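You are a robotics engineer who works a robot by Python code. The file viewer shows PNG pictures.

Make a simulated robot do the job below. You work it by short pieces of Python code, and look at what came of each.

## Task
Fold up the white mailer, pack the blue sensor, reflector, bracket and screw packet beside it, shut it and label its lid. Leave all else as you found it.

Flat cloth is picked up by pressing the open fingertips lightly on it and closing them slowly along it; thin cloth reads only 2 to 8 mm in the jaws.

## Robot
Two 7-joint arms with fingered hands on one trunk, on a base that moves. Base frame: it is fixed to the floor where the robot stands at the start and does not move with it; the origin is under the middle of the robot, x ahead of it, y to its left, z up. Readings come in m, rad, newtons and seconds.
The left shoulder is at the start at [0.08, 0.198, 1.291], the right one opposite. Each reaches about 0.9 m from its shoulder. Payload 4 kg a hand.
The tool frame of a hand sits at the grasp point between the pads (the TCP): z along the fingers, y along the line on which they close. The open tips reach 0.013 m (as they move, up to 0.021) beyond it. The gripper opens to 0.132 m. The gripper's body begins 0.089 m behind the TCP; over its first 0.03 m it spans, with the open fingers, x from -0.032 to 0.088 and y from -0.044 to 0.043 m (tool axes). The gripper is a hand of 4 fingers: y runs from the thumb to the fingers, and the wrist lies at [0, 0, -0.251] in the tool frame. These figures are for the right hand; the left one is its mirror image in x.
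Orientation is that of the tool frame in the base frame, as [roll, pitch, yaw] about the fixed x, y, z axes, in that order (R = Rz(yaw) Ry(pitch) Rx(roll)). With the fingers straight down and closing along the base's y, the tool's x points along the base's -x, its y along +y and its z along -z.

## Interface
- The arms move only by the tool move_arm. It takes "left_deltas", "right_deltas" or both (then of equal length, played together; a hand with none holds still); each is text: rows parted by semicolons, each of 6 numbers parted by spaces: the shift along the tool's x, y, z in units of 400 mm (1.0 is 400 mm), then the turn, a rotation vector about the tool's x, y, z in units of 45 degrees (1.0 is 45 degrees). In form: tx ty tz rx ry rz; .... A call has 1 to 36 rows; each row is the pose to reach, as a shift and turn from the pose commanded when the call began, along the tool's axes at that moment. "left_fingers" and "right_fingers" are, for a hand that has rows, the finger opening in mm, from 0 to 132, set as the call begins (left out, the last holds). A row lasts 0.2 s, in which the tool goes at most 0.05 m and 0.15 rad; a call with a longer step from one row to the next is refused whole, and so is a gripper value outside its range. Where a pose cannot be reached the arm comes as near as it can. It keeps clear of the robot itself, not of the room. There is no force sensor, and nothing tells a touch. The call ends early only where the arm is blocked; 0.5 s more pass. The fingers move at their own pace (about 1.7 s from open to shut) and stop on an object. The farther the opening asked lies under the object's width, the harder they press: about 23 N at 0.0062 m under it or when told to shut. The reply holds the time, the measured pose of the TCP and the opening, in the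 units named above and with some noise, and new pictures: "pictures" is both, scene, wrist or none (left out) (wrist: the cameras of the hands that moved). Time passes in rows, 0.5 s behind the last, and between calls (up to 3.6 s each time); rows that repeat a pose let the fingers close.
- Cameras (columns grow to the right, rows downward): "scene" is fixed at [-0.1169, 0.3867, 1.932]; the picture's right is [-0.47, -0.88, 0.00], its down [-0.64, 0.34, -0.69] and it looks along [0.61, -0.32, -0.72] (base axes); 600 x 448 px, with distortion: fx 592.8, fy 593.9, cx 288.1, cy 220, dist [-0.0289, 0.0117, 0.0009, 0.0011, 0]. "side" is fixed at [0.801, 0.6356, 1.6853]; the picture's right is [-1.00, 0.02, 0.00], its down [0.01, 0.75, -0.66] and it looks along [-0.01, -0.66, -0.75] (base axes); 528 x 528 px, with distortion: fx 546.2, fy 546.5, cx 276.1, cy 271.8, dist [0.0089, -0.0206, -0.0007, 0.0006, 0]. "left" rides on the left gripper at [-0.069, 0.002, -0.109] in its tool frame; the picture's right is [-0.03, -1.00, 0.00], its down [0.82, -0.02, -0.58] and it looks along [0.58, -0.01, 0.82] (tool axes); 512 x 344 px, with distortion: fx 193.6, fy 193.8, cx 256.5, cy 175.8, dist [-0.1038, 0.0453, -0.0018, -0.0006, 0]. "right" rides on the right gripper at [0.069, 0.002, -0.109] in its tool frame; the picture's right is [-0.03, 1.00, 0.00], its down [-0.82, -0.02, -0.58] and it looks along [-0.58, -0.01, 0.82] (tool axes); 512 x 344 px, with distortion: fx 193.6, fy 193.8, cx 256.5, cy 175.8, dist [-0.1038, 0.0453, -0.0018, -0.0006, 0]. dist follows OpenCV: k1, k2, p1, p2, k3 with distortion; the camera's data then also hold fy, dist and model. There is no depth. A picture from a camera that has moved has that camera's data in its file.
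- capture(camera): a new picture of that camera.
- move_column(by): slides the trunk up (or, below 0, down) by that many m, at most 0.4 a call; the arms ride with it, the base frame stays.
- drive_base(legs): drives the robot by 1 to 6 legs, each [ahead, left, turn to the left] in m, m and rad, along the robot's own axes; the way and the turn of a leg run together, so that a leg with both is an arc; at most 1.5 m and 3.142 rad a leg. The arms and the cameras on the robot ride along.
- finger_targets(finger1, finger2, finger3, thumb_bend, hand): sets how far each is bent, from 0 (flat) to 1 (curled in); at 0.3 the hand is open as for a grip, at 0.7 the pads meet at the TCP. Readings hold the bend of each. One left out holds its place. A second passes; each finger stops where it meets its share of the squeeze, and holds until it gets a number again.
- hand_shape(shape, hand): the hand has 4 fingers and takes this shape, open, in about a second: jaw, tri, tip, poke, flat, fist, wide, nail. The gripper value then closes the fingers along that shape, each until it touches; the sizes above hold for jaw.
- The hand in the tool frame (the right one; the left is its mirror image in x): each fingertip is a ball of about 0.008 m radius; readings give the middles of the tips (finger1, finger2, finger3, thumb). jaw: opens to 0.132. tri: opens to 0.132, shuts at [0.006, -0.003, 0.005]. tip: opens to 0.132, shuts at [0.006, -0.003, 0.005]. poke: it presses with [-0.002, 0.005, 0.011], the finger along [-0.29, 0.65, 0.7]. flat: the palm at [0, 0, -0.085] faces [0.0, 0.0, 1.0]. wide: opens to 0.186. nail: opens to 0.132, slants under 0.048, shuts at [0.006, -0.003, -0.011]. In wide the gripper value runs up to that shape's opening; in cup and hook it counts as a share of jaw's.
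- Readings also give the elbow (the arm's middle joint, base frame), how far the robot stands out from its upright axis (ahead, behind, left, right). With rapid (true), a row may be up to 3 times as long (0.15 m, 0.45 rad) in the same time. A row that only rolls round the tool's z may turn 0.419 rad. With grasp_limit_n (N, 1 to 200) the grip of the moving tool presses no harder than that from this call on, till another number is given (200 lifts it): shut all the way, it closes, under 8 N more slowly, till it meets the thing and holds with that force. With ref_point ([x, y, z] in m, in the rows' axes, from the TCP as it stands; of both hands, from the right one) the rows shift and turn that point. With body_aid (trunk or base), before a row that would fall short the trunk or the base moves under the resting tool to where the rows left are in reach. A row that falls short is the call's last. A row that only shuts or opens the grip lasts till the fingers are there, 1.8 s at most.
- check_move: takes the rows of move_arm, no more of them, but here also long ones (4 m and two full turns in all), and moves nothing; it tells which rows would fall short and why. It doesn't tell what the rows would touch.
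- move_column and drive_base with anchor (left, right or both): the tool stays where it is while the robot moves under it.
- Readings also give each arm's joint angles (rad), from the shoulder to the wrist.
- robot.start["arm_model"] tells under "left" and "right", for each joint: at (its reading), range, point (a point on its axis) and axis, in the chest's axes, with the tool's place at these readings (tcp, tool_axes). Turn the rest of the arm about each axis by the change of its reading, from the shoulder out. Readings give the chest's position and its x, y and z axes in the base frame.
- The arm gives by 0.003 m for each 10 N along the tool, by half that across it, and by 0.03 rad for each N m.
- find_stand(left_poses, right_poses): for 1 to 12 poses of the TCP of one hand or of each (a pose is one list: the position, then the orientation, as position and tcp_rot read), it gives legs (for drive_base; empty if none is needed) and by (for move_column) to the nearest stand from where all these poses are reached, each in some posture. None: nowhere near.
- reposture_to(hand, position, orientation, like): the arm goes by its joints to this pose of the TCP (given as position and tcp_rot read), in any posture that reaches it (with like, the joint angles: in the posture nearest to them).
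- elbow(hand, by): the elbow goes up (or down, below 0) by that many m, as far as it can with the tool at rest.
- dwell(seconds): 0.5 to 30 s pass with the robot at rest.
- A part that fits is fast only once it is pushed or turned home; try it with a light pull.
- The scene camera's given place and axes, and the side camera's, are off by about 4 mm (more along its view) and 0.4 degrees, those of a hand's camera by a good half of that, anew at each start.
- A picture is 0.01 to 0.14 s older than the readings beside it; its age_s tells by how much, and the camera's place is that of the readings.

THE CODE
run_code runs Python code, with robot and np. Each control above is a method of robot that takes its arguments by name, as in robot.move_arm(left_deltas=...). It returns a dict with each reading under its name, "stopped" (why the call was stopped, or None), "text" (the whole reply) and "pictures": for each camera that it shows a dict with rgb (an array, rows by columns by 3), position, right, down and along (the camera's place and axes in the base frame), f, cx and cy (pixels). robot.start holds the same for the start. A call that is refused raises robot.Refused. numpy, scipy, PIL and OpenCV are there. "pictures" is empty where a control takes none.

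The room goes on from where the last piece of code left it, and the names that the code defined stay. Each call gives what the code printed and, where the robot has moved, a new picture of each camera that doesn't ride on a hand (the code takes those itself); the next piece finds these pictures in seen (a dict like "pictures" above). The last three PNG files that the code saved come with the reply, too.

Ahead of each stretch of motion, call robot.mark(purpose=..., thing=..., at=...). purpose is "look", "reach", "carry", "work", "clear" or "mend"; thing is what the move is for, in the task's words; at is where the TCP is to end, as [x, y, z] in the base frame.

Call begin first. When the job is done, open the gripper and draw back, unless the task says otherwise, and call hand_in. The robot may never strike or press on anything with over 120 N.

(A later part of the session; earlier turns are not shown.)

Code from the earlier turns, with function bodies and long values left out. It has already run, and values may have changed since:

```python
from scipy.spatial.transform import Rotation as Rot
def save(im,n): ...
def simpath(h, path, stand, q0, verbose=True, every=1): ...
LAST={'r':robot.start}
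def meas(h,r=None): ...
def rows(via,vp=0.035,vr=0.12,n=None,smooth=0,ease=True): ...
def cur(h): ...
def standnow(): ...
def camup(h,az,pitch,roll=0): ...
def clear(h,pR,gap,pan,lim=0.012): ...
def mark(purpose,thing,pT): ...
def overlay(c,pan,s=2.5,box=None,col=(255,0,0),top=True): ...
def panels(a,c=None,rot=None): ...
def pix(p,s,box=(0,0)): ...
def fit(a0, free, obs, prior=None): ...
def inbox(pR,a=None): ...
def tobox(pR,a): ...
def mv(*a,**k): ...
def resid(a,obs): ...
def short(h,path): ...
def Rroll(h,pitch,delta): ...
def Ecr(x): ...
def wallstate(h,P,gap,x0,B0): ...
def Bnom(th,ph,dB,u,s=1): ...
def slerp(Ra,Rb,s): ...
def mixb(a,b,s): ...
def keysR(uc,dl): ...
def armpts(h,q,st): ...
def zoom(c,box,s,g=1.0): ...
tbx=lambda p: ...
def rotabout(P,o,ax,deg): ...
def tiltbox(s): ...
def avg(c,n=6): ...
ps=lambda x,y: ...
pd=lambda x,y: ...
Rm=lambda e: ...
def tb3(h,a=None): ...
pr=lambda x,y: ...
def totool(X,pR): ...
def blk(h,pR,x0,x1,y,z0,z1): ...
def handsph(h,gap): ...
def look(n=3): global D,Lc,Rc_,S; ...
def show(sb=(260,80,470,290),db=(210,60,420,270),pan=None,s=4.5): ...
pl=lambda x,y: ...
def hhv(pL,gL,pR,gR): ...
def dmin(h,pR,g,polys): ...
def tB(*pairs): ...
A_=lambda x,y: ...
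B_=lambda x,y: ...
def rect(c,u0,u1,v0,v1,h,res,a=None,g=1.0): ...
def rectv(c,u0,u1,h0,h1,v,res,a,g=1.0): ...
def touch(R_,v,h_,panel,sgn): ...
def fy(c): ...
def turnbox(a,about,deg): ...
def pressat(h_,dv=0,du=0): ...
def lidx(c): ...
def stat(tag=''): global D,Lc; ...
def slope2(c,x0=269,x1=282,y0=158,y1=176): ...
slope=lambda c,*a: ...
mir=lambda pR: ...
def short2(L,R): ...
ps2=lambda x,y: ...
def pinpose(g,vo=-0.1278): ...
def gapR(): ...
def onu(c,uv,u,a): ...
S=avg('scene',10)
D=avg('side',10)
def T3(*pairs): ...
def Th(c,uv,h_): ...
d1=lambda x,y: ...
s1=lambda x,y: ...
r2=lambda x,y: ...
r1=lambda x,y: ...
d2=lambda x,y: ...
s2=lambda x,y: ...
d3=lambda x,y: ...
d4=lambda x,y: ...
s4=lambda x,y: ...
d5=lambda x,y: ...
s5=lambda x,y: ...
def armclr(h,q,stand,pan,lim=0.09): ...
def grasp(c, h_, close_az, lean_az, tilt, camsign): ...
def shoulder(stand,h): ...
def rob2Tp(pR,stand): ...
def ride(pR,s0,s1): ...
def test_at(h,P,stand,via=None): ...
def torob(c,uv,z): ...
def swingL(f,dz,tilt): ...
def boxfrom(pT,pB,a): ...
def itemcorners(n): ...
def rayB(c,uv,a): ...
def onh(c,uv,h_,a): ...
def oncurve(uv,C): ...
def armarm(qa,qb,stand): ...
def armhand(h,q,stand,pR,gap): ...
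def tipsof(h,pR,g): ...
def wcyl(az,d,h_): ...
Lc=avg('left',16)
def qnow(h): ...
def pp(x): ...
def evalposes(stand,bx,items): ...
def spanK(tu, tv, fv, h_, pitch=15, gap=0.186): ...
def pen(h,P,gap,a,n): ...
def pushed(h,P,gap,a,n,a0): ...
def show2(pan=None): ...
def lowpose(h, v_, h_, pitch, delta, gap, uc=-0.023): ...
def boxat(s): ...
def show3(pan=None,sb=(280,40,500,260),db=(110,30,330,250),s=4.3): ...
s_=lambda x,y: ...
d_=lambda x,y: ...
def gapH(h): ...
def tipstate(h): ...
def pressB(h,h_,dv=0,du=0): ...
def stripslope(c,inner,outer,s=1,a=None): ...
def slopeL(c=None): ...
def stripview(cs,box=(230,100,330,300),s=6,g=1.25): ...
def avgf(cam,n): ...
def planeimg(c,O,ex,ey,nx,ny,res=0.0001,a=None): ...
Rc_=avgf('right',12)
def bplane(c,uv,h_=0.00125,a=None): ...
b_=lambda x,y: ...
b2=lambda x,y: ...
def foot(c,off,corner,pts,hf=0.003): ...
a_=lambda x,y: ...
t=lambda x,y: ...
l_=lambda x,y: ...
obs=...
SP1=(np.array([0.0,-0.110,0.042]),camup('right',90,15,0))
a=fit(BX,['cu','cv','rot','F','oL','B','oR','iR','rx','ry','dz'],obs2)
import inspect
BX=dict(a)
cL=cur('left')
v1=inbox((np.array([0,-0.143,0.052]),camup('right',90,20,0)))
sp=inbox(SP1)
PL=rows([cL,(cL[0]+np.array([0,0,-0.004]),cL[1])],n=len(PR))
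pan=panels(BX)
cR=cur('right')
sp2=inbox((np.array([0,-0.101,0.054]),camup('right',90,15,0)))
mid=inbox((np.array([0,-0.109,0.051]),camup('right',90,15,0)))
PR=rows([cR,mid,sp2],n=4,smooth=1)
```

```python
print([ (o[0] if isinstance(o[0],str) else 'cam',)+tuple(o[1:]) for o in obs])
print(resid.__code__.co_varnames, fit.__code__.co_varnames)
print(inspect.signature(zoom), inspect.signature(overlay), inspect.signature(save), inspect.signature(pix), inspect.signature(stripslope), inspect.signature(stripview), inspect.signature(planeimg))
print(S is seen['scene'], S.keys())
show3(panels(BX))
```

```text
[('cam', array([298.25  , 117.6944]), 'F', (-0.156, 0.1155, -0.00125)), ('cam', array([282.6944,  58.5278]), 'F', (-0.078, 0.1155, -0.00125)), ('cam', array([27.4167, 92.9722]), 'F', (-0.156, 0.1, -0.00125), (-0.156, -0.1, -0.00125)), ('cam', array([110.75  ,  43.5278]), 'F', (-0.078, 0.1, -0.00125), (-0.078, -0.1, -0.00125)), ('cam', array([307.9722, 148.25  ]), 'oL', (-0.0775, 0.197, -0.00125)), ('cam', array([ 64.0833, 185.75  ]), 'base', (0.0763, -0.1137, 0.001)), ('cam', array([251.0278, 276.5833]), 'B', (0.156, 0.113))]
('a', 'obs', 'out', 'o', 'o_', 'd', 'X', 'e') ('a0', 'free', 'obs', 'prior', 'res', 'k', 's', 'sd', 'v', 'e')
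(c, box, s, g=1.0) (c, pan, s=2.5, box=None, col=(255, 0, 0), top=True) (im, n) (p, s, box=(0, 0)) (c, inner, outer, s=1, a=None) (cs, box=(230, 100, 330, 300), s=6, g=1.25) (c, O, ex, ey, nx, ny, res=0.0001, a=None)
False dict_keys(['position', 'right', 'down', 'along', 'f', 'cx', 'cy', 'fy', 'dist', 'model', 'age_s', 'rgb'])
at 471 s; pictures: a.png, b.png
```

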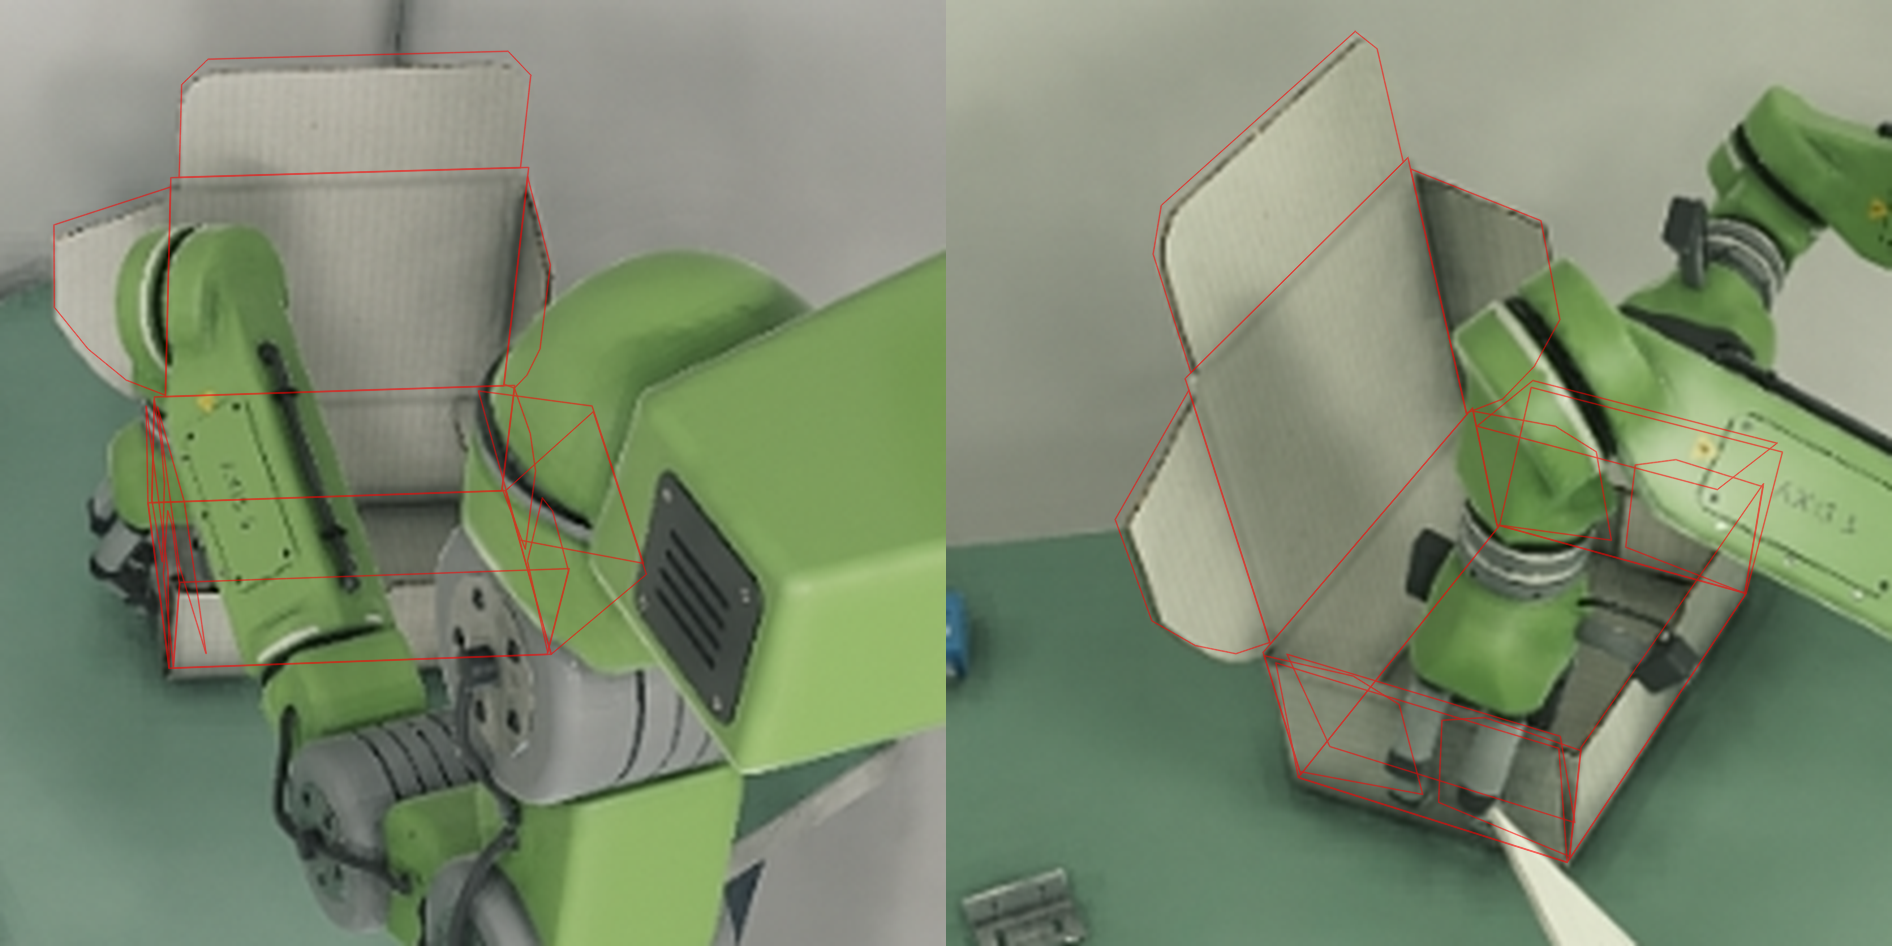

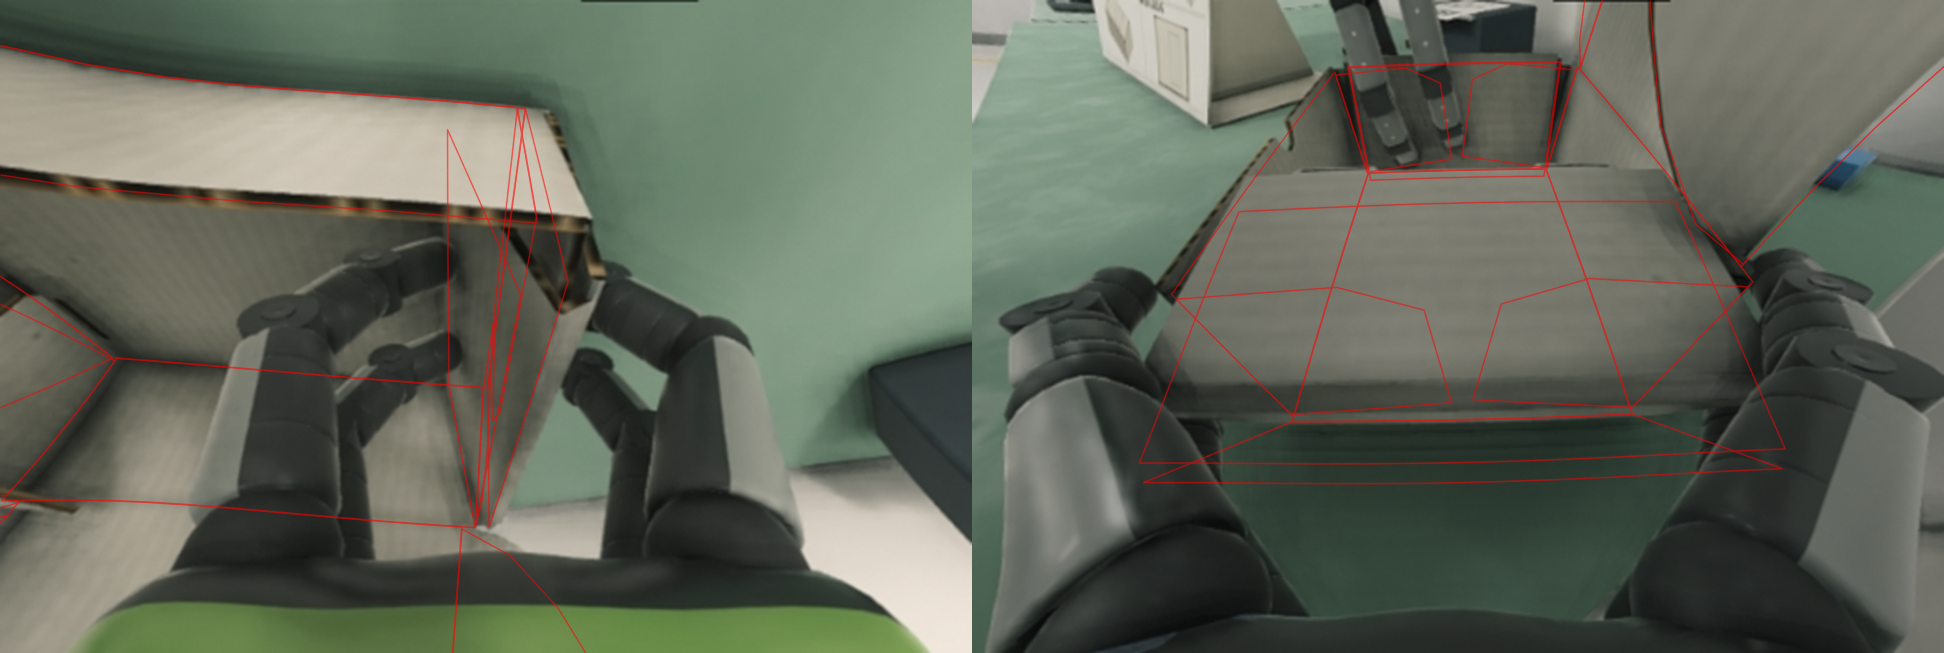

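```python
save(zoom(Lc,(0,20,340,300),5.4,1.2),'a.png')
```

```text
at 471 s; pictures: a.png
```

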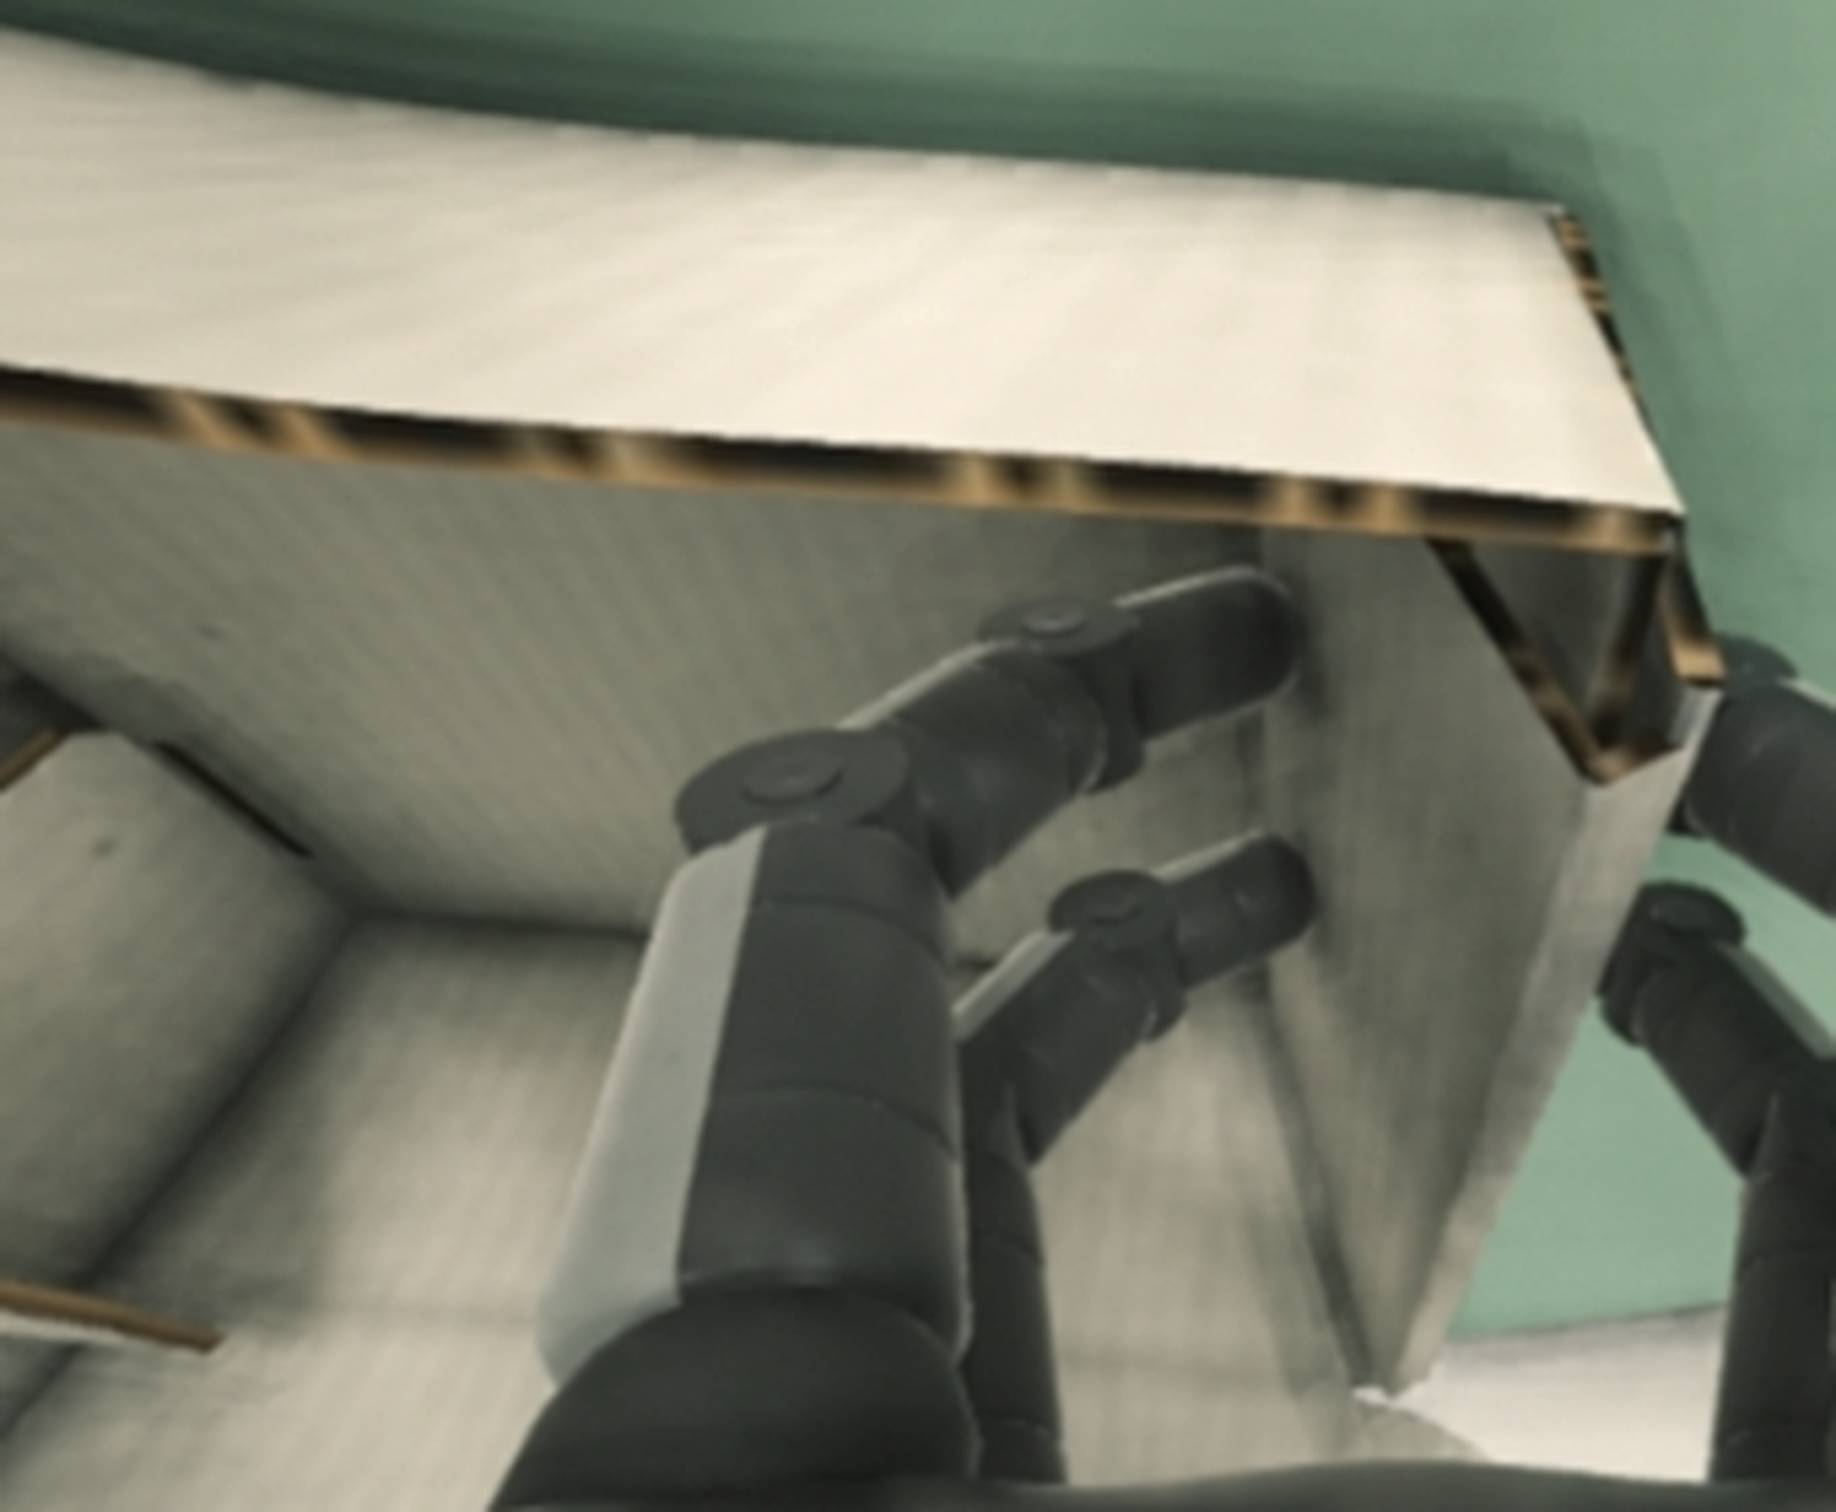

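```python
P=lambda x,y: pix((x,y),5.4,(0,20))
obs=[(Lc,P(1682,515),'F',(-0.156,0.1155,-0.00125)),(Lc,P(1548,212),'F',(-0.078,0.1155,-0.00125)),
(Lc,P(200,388),'F',(-0.156,0.1,-0.00125),(-0.156,-0.1,-0.00125)),(Lc,P(600,126),'F',(-0.078,0.1,-0.00125),(-0.078,-0.1,-0.00125)),
(Lc,P(1724,678),'oL',(-0.0775,0.197,-0.00125)),(Lc,P(355,908),'base',(0.0763,-0.1137,0.001)),(Lc,P(1355,1388),'B',(0.156,0.113))]
a=fit(BX,['cu','cv','rot','F','B','oL'],obs)
print(a)
a2=fit(BX,['cu','cv','rot','F','B','oL','dz','rx'],obs)
print(tobox(cur('left'),a)); print(tb3('left',a)); print(tb3('right',a))
print(tobox(cur('right'),a)[0], tobox(meas('right'),a)[0], tobox(meas('left'),a)[0])
```

```text
{'cu': (0.1795, 0.0007), 'cv': (-0.0567, 0.0008), 'rot': (-36.2535, 0.3098), 'F': (82.9335, 0.8762), 'B': (66.7422, 5.3606), 'oL': (88.7529, 1.1405)} rms 0.53 max 1.64
{'F': 82.9334521469721, 'cu': 0.17947449716613434, 'cv': -0.05666963953628327, 'rot': -36.25351287274544, 'dz': 0, 'eFL': 90, 'eFR': 90, 'oR': 52.80986217036161, 'dR': 88.82417053679613, 'B': 66.74223394722644, 'eBR': 90, 'lid': -1, 'rx': 0, 'ry': 0, 'dL': -3.057298766001977, 'eBL': 90, 'oL': 88.75292768844196, 'iL': 168, 'kL': 0, 'iR': 113.7797842544072, 'tuck': 0}
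{'cu': (0.1798, 0.0009), 'cv': (-0.057, 0.0011), 'rot': (-36.4156, 0.4866), 'F': (82.9956, 0.8807), 'B': (71.456, 16.982), 'oL': (88.5531, 1.1928), 'dz': (-0.0012, 0.0018), 'rx': (-0.1476, 0.6538)} rms 0.47 max 1.43
(array([-0.0207,  0.103 ,  0.0319]), array([[ 0.9681,  0.0593,  0.2435],
       [ 0.066 , -0.9976, -0.0194],
       [ 0.2418,  0.0349, -0.9697]]))
[[-0.0362  0.0852  0.0259]
 [-0.0017  0.0897  0.0354]
 [-0.0038  0.1244  0.0333]
 [-0.0388  0.1237  0.0244]]
[[ 0.0952 -0.1151  0.0762]
 [ 0.0956 -0.1238  0.0413]
 [-0.0905 -0.122   0.0389]
 [-0.0969 -0.1177  0.0748]]
[ 0.0013 -0.1071  0.054 ] [0.7357 0.0587 0.9079] [0.6749 0.2671 0.886 ]
at 471 s; pictures: none, as the robot has not moved
```

```python
BX=dict(a); BX.update(B=82,oR=60,iR=114)
def Rlean(h,d,tv=0):
    d=np.radians(d); s=1 if h=='left' else -1
    x=np.array([np.cos(d),0,np.sin(d)])*s; z=np.array([np.sin(d),0,-np.cos(d)]); y=np.cross(z,x)
    Rm_=np.c_[x,y,z]
    return Rot.from_rotvec([np.radians(tv),0,0]).as_matrix()@Rm_
HOV=(np.array([0.026,0.111,0.044]),Rlean('left',43))
cL=cur('left')
PL=rows([cL,inbox(HOV)],n=7)
print(short('left',PL))
pan=panels(BX)
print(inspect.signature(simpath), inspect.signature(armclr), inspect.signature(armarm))
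st=standnow(); print(st)
res=simpath('left',PL,st,qnow('left'),False)
print(type(res), len(res))
for p in PL: print(np.round(tobox(p,BX)[0],3), clear('left',p,0.035,pan,0.012))
```

```text
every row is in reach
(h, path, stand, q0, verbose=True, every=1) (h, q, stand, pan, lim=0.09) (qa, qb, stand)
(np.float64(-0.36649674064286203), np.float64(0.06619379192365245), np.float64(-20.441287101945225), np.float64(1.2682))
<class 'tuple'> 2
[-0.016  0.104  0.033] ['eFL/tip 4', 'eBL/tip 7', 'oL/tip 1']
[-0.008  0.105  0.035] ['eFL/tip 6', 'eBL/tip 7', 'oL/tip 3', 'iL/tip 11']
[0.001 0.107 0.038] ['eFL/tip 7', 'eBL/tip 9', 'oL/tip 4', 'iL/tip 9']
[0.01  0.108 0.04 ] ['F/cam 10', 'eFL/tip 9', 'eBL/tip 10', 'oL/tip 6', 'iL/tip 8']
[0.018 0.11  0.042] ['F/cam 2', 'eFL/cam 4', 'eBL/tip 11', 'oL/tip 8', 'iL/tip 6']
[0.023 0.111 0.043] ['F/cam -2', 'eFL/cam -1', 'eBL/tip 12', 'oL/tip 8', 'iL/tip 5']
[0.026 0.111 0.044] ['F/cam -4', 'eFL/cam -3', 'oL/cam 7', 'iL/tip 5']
at 471 s; pictures: scene, side
```

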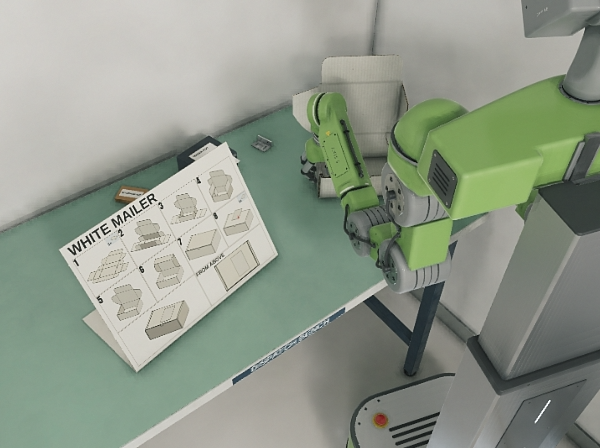

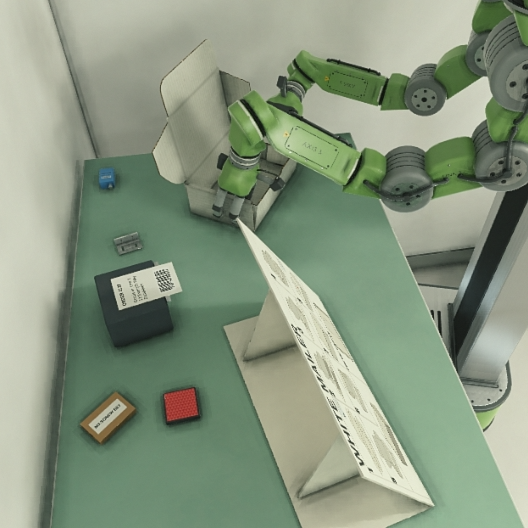

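```python
HOV=(np.array([0.022,0.112,0.043]),Rlean('left',43))
mid=(np.array([-0.002,0.111,0.040]),Rlean('left',30))
PL=rows([cL,inbox(mid),inbox(HOV)],n=7,smooth=1)
mark('mend','white mailer: lock the left side wall',PL[-1][0])
mv(L=PL,lf=42)
print(tb3('left')); print(tb3('right')); print(LAST['r']['right_opening'])
look(3); show3()
```

```text
TEXT ["left joints allow a turn about the tool's z of: [1.571, -4.538]"]
rows 7 clock 473.1
left T [0.2626 0.0188 0.0431] err mm [-0.9 -1.8  0.1] deg [ 0.1  0.1 -0.1] open 0.0434 q [0.068, -0.243, 0.766, 1.511, 0.707, -1.578, -1.424]
[[0.0124 0.0791 0.0269]
 [0.039  0.081  0.0516]
 [0.0389 0.1388 0.0515]
 [0.0117 0.1407 0.026 ]]
[[ 0.0842 -0.1049  0.0751]
 [ 0.0864 -0.1146  0.0402]
 [-0.0875 -0.1173  0.0404]
 [-0.0902 -0.1099  0.076 ]]
0.1675
at 473 s; pictures: scene, side, a.png, b.png
```

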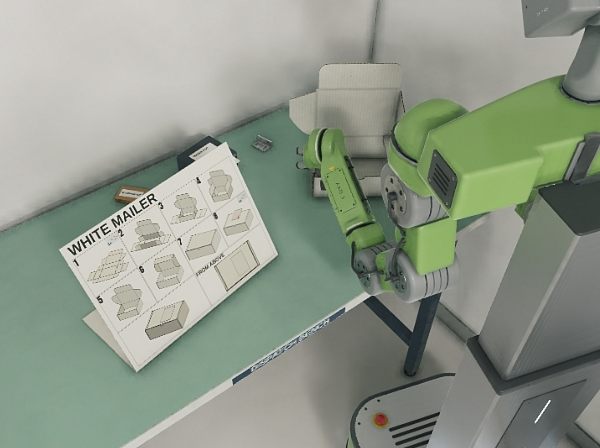

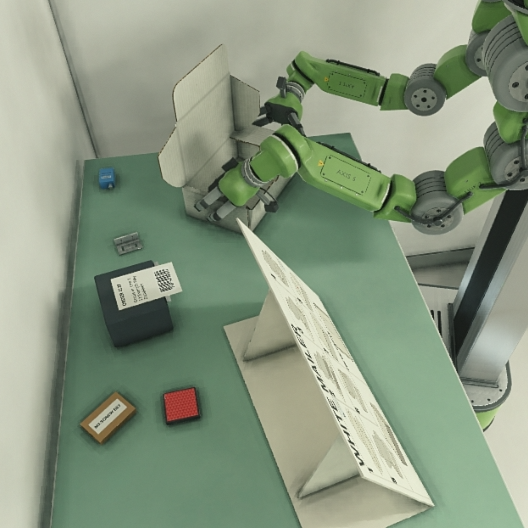

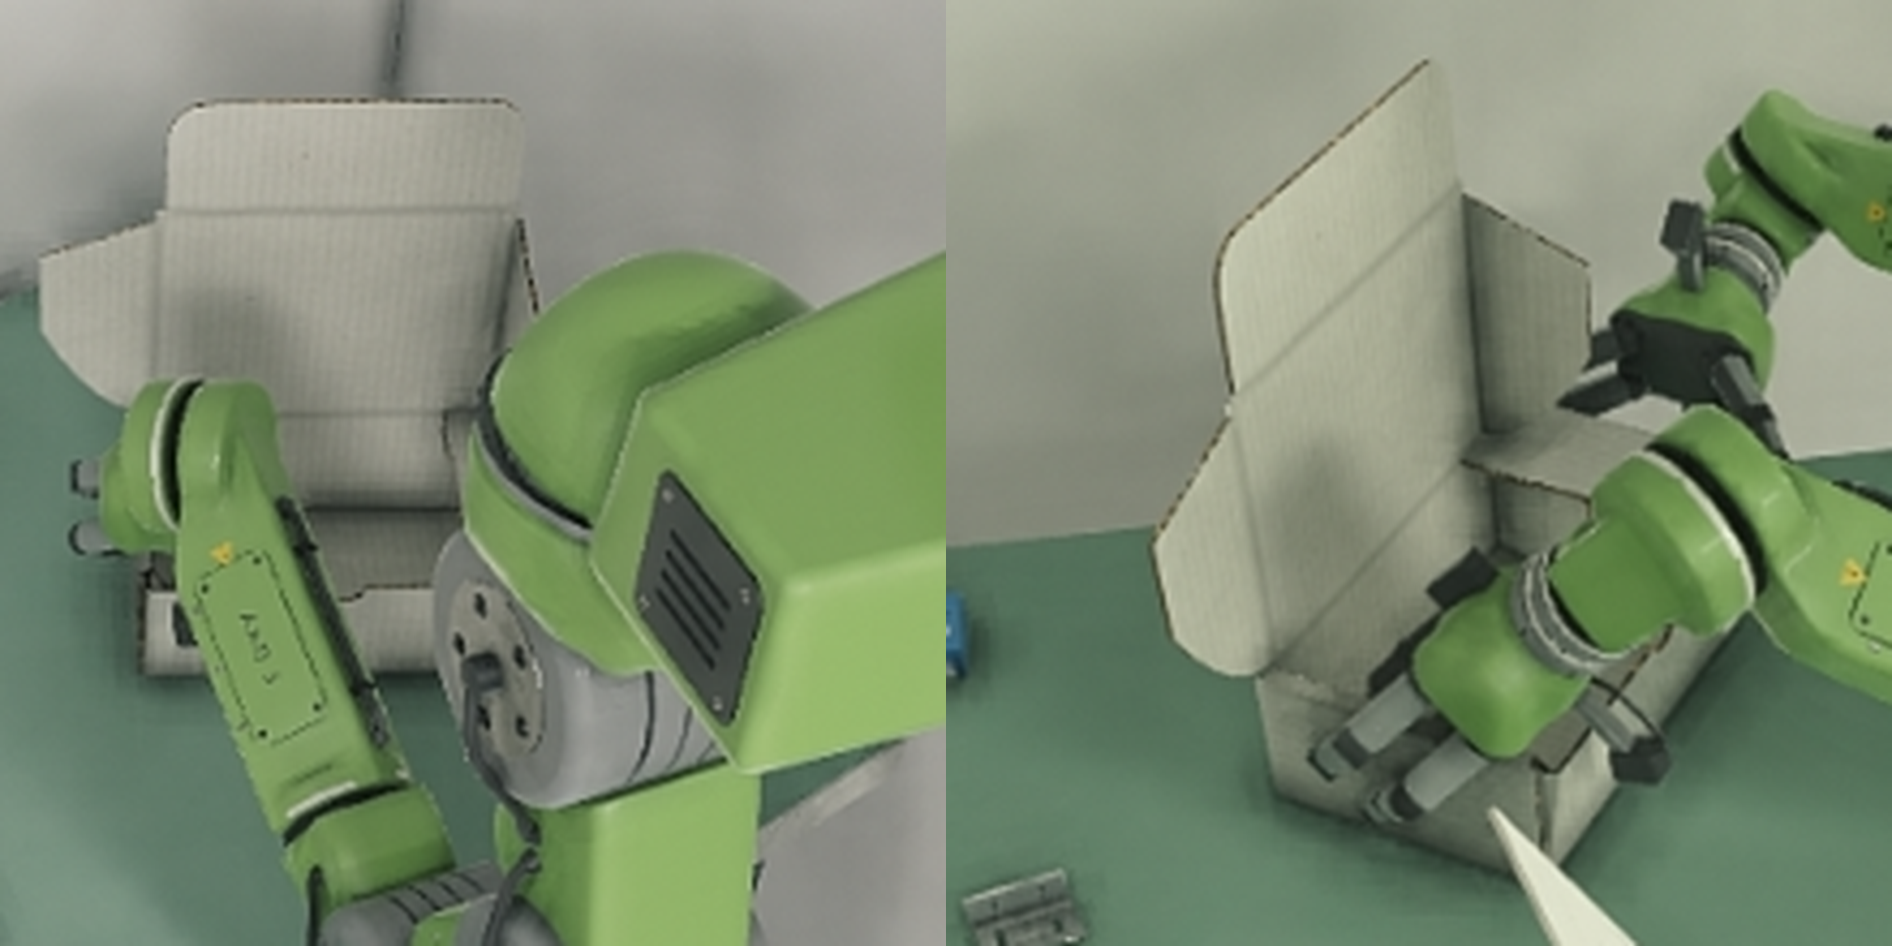

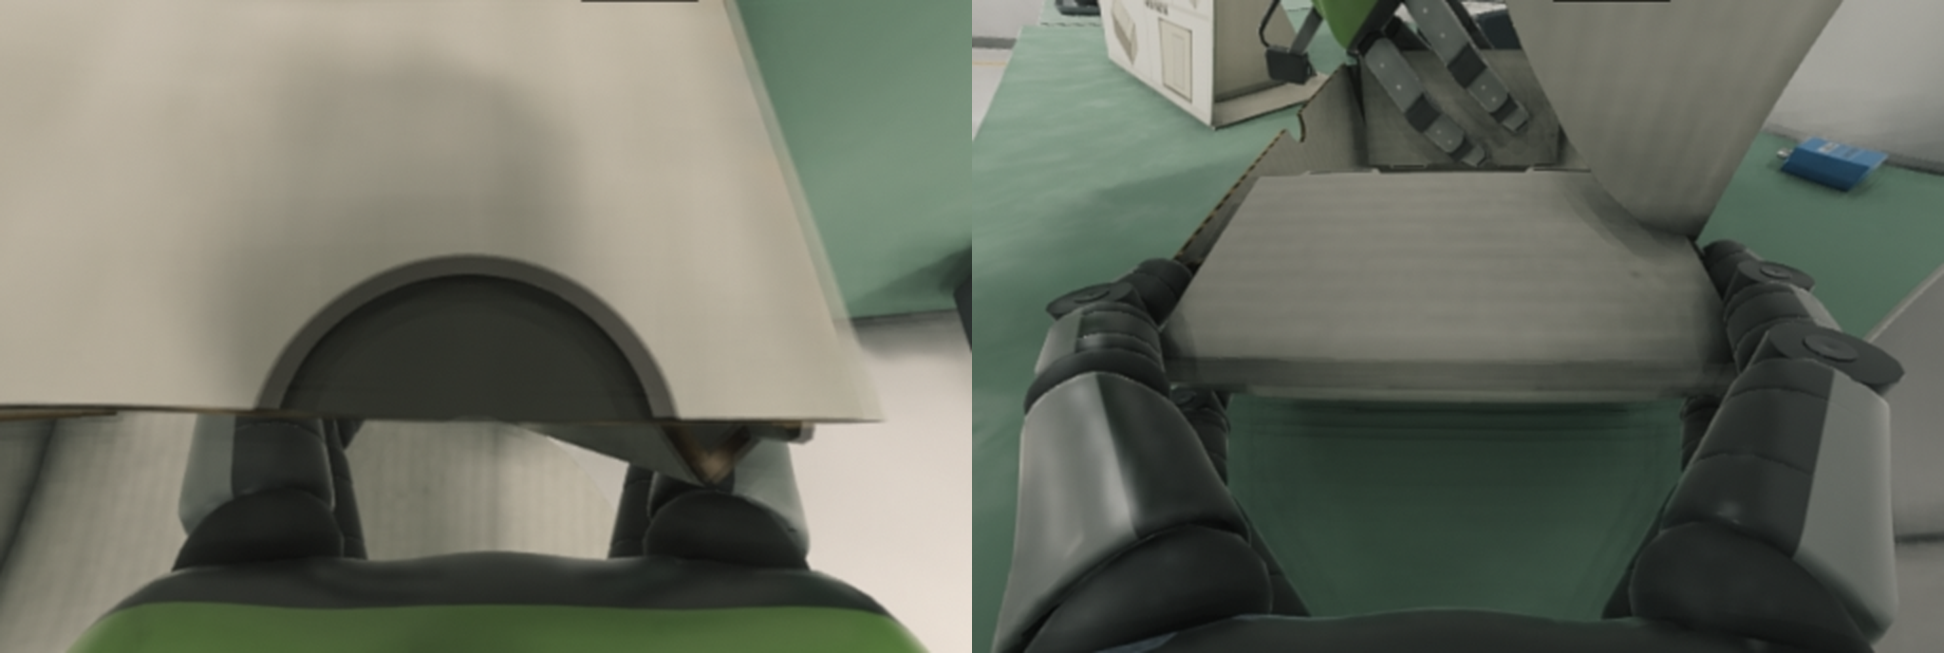

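```python
PD=lambda x,y: pix((x-946,y),4.3,(110,30))
PS=lambda x,y: pix((x,y),4.3,(280,40))
PLc=lambda x,y: pix((x,y),1.9,(0,0))
PRc=lambda x,y: pix((x-972,y),1.9,(0,0))
def tr(o):
    return o
obs=[(Lc,PLc(884,421),'F',(-0.156,0.1155,-0.00125)),(Lc,PLc(200,409),'F',(-0.156,0.11,-0.00125),(-0.156,0.05,-0.00125)),
(Lc,PLc(745,20),'F',(-0.156,0.1155,-0.00125),(-0.078,0.1155,-0.00125)),
(D,PD(1550,878),'base',(-0.0775,0.1175,0)),(D,PD(1272,792),'base',(0.0775,0.1175,0)),(D,PD(1549,773),'F',(-0.156,0.1155,0)),
(D,PD(1230,408),'lid',(0.304,0.108,0)),(D,PD(1463,190),'lid',(0.304,-0.108,0)),(D,PD(1484,432),'B',(0.156,-0.108,0)),
(Rc_,PRc(1343,67),'F',(-0.156,0.1155,0)),(Rc_,PRc(1230,200),'F',(-0.156,0.1,0),(-0.156,-0.1,0)),(Rc_,PRc(1698,237),'B',(0.156,-0.108,0))]
a0=dict(BX); a0.update(F=90,B=90,cv=BX['cv']+0.01,cu=BX['cu']+0.005)
a=fit(a0,['cu','cv','rot','F','B','lid','dz','rx'],obs)
print(np.round(resid(a,obs),1))
print(tobox(cur('left'),a)[0]); print(tb3('left',a)); print(tb3('right',a))
show3(panels(a))
```

```text
{'cu': (0.1858, 0.0015), 'cv': (-0.0484, 0.0013), 'rot': (-37.4274, 0.4421), 'F': (81.5529, 1.3557), 'B': (89.3323, 1.8226), 'lid': (2.212, 2.3269), 'dz': (0.0007, 0.0006), 'rx': (-0.3559, 0.3362)} rms 0.80 max 1.89
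Traceback (most recent call last):
  File "code358", line 14, in <module>
    print(np.round(resid(a,obs),1))
          ~~~~~~~~^^^^^^^^^^^^^^^^
ValueError: setting an array element with a sequence. The requested array has an inhomogeneous shape after 2 dimensions. The detected shape was (12, 3) + inhomogeneous part.
at 473 s; pictures: none, as the robot has not moved
```

```python
print(tobox(cur('left'),a)[0]); print(tb3('left',a)); print(tb3('right',a))
show3(panels(a))
```

```text
[0.0197 0.102  0.043 ]
[[0.0108 0.0688 0.0266]
 [0.0374 0.071  0.0514]
 [0.0361 0.1288 0.0516]
 [0.0089 0.1304 0.0262]]
[[ 0.0863 -0.114   0.0737]
 [ 0.0888 -0.1235  0.0388]
 [-0.085  -0.1297  0.0389]
 [-0.0879 -0.1226  0.0746]]
at 473 s; pictures: a.png, b.png
```

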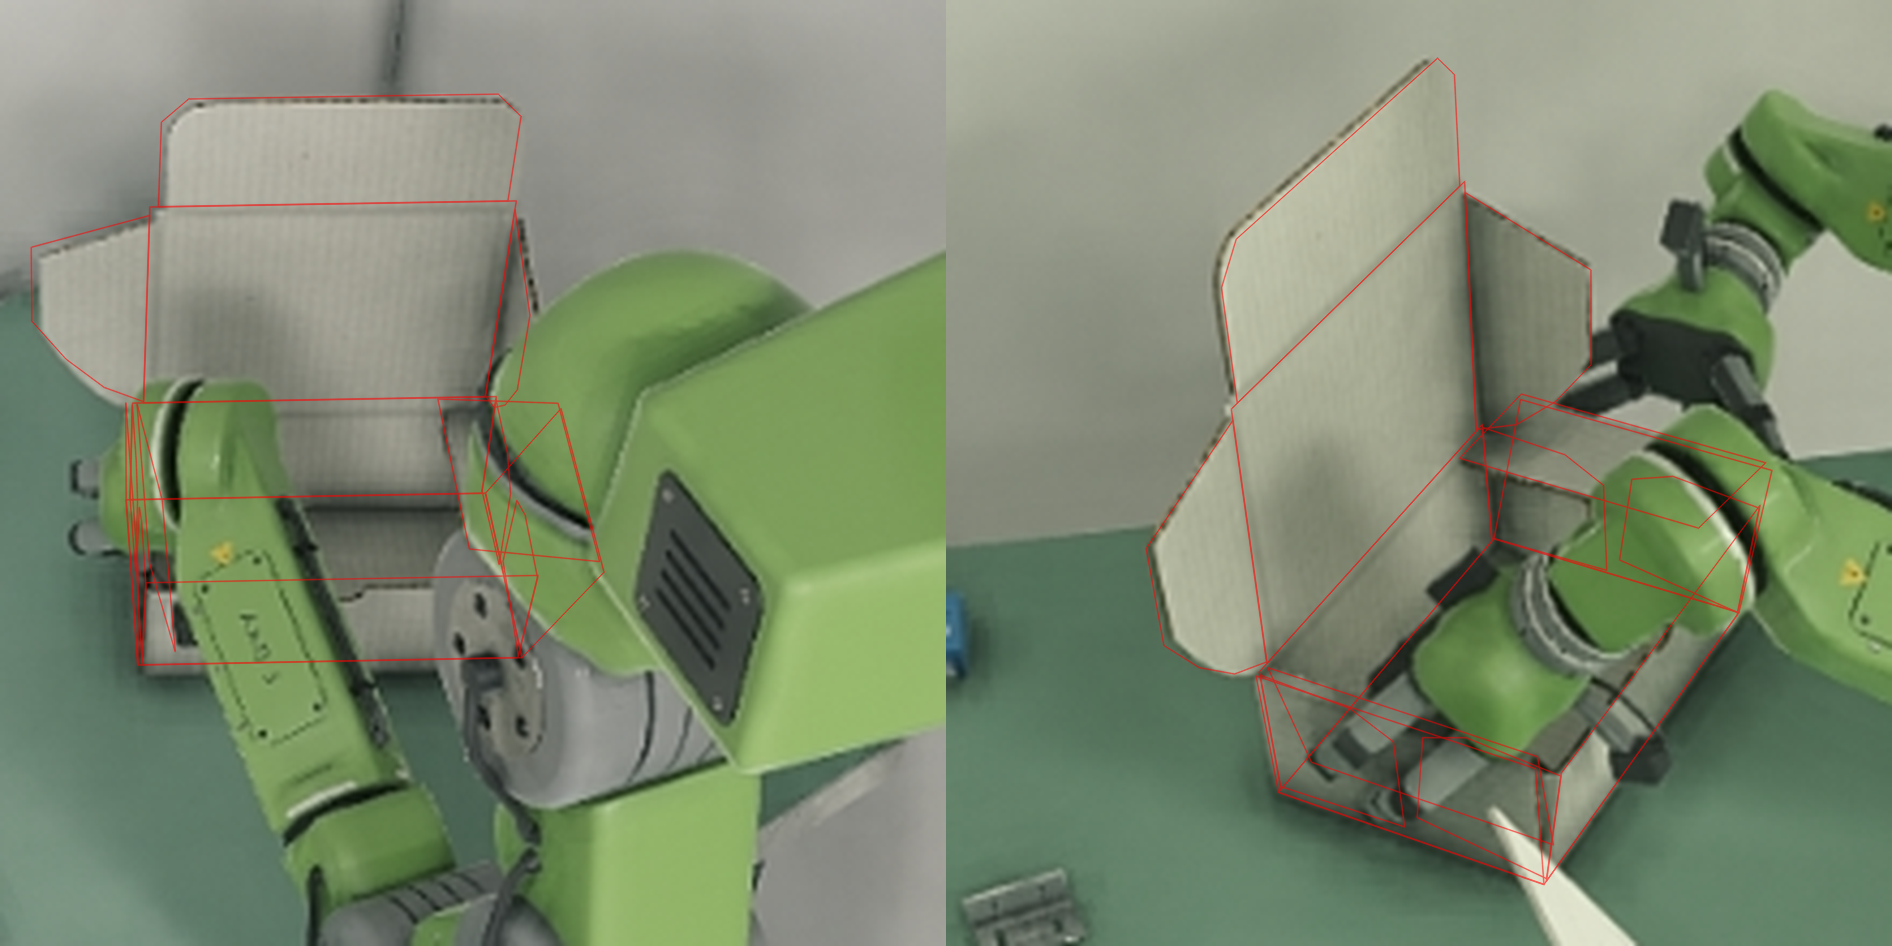

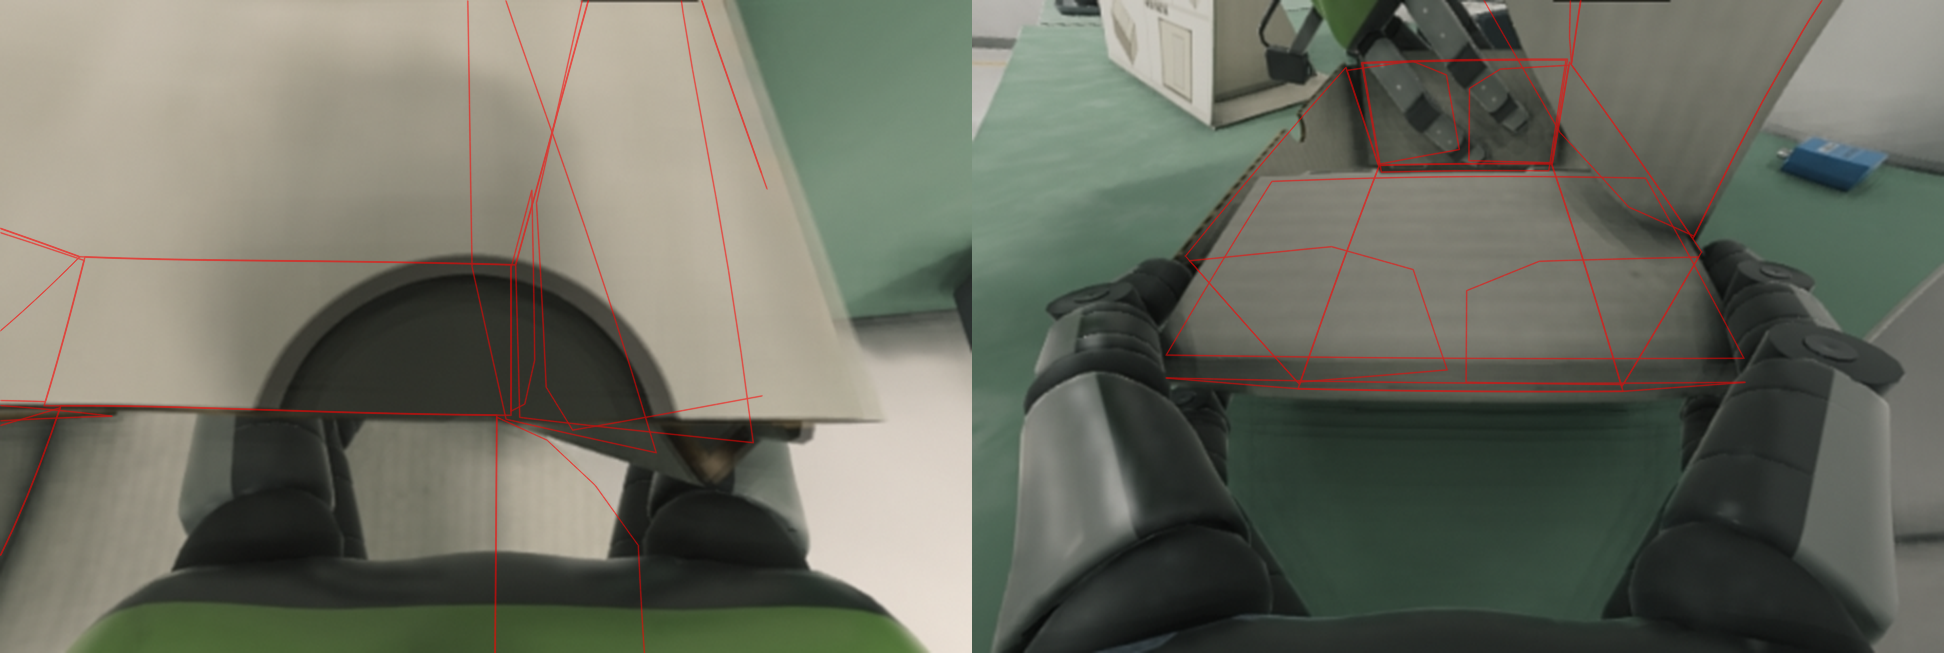

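```python
look(6)
save(zoom(Rc_,(20,0,400,200),5,1.3),'a.png')
save(zoom(D,(170,150,310,250),12,1.2),'b.png')
save(zoom(Lc,(200,150,512,344),6,1.3),'c.png')
```

```text
at 473 s; pictures: a.png, b.png, c.png
```

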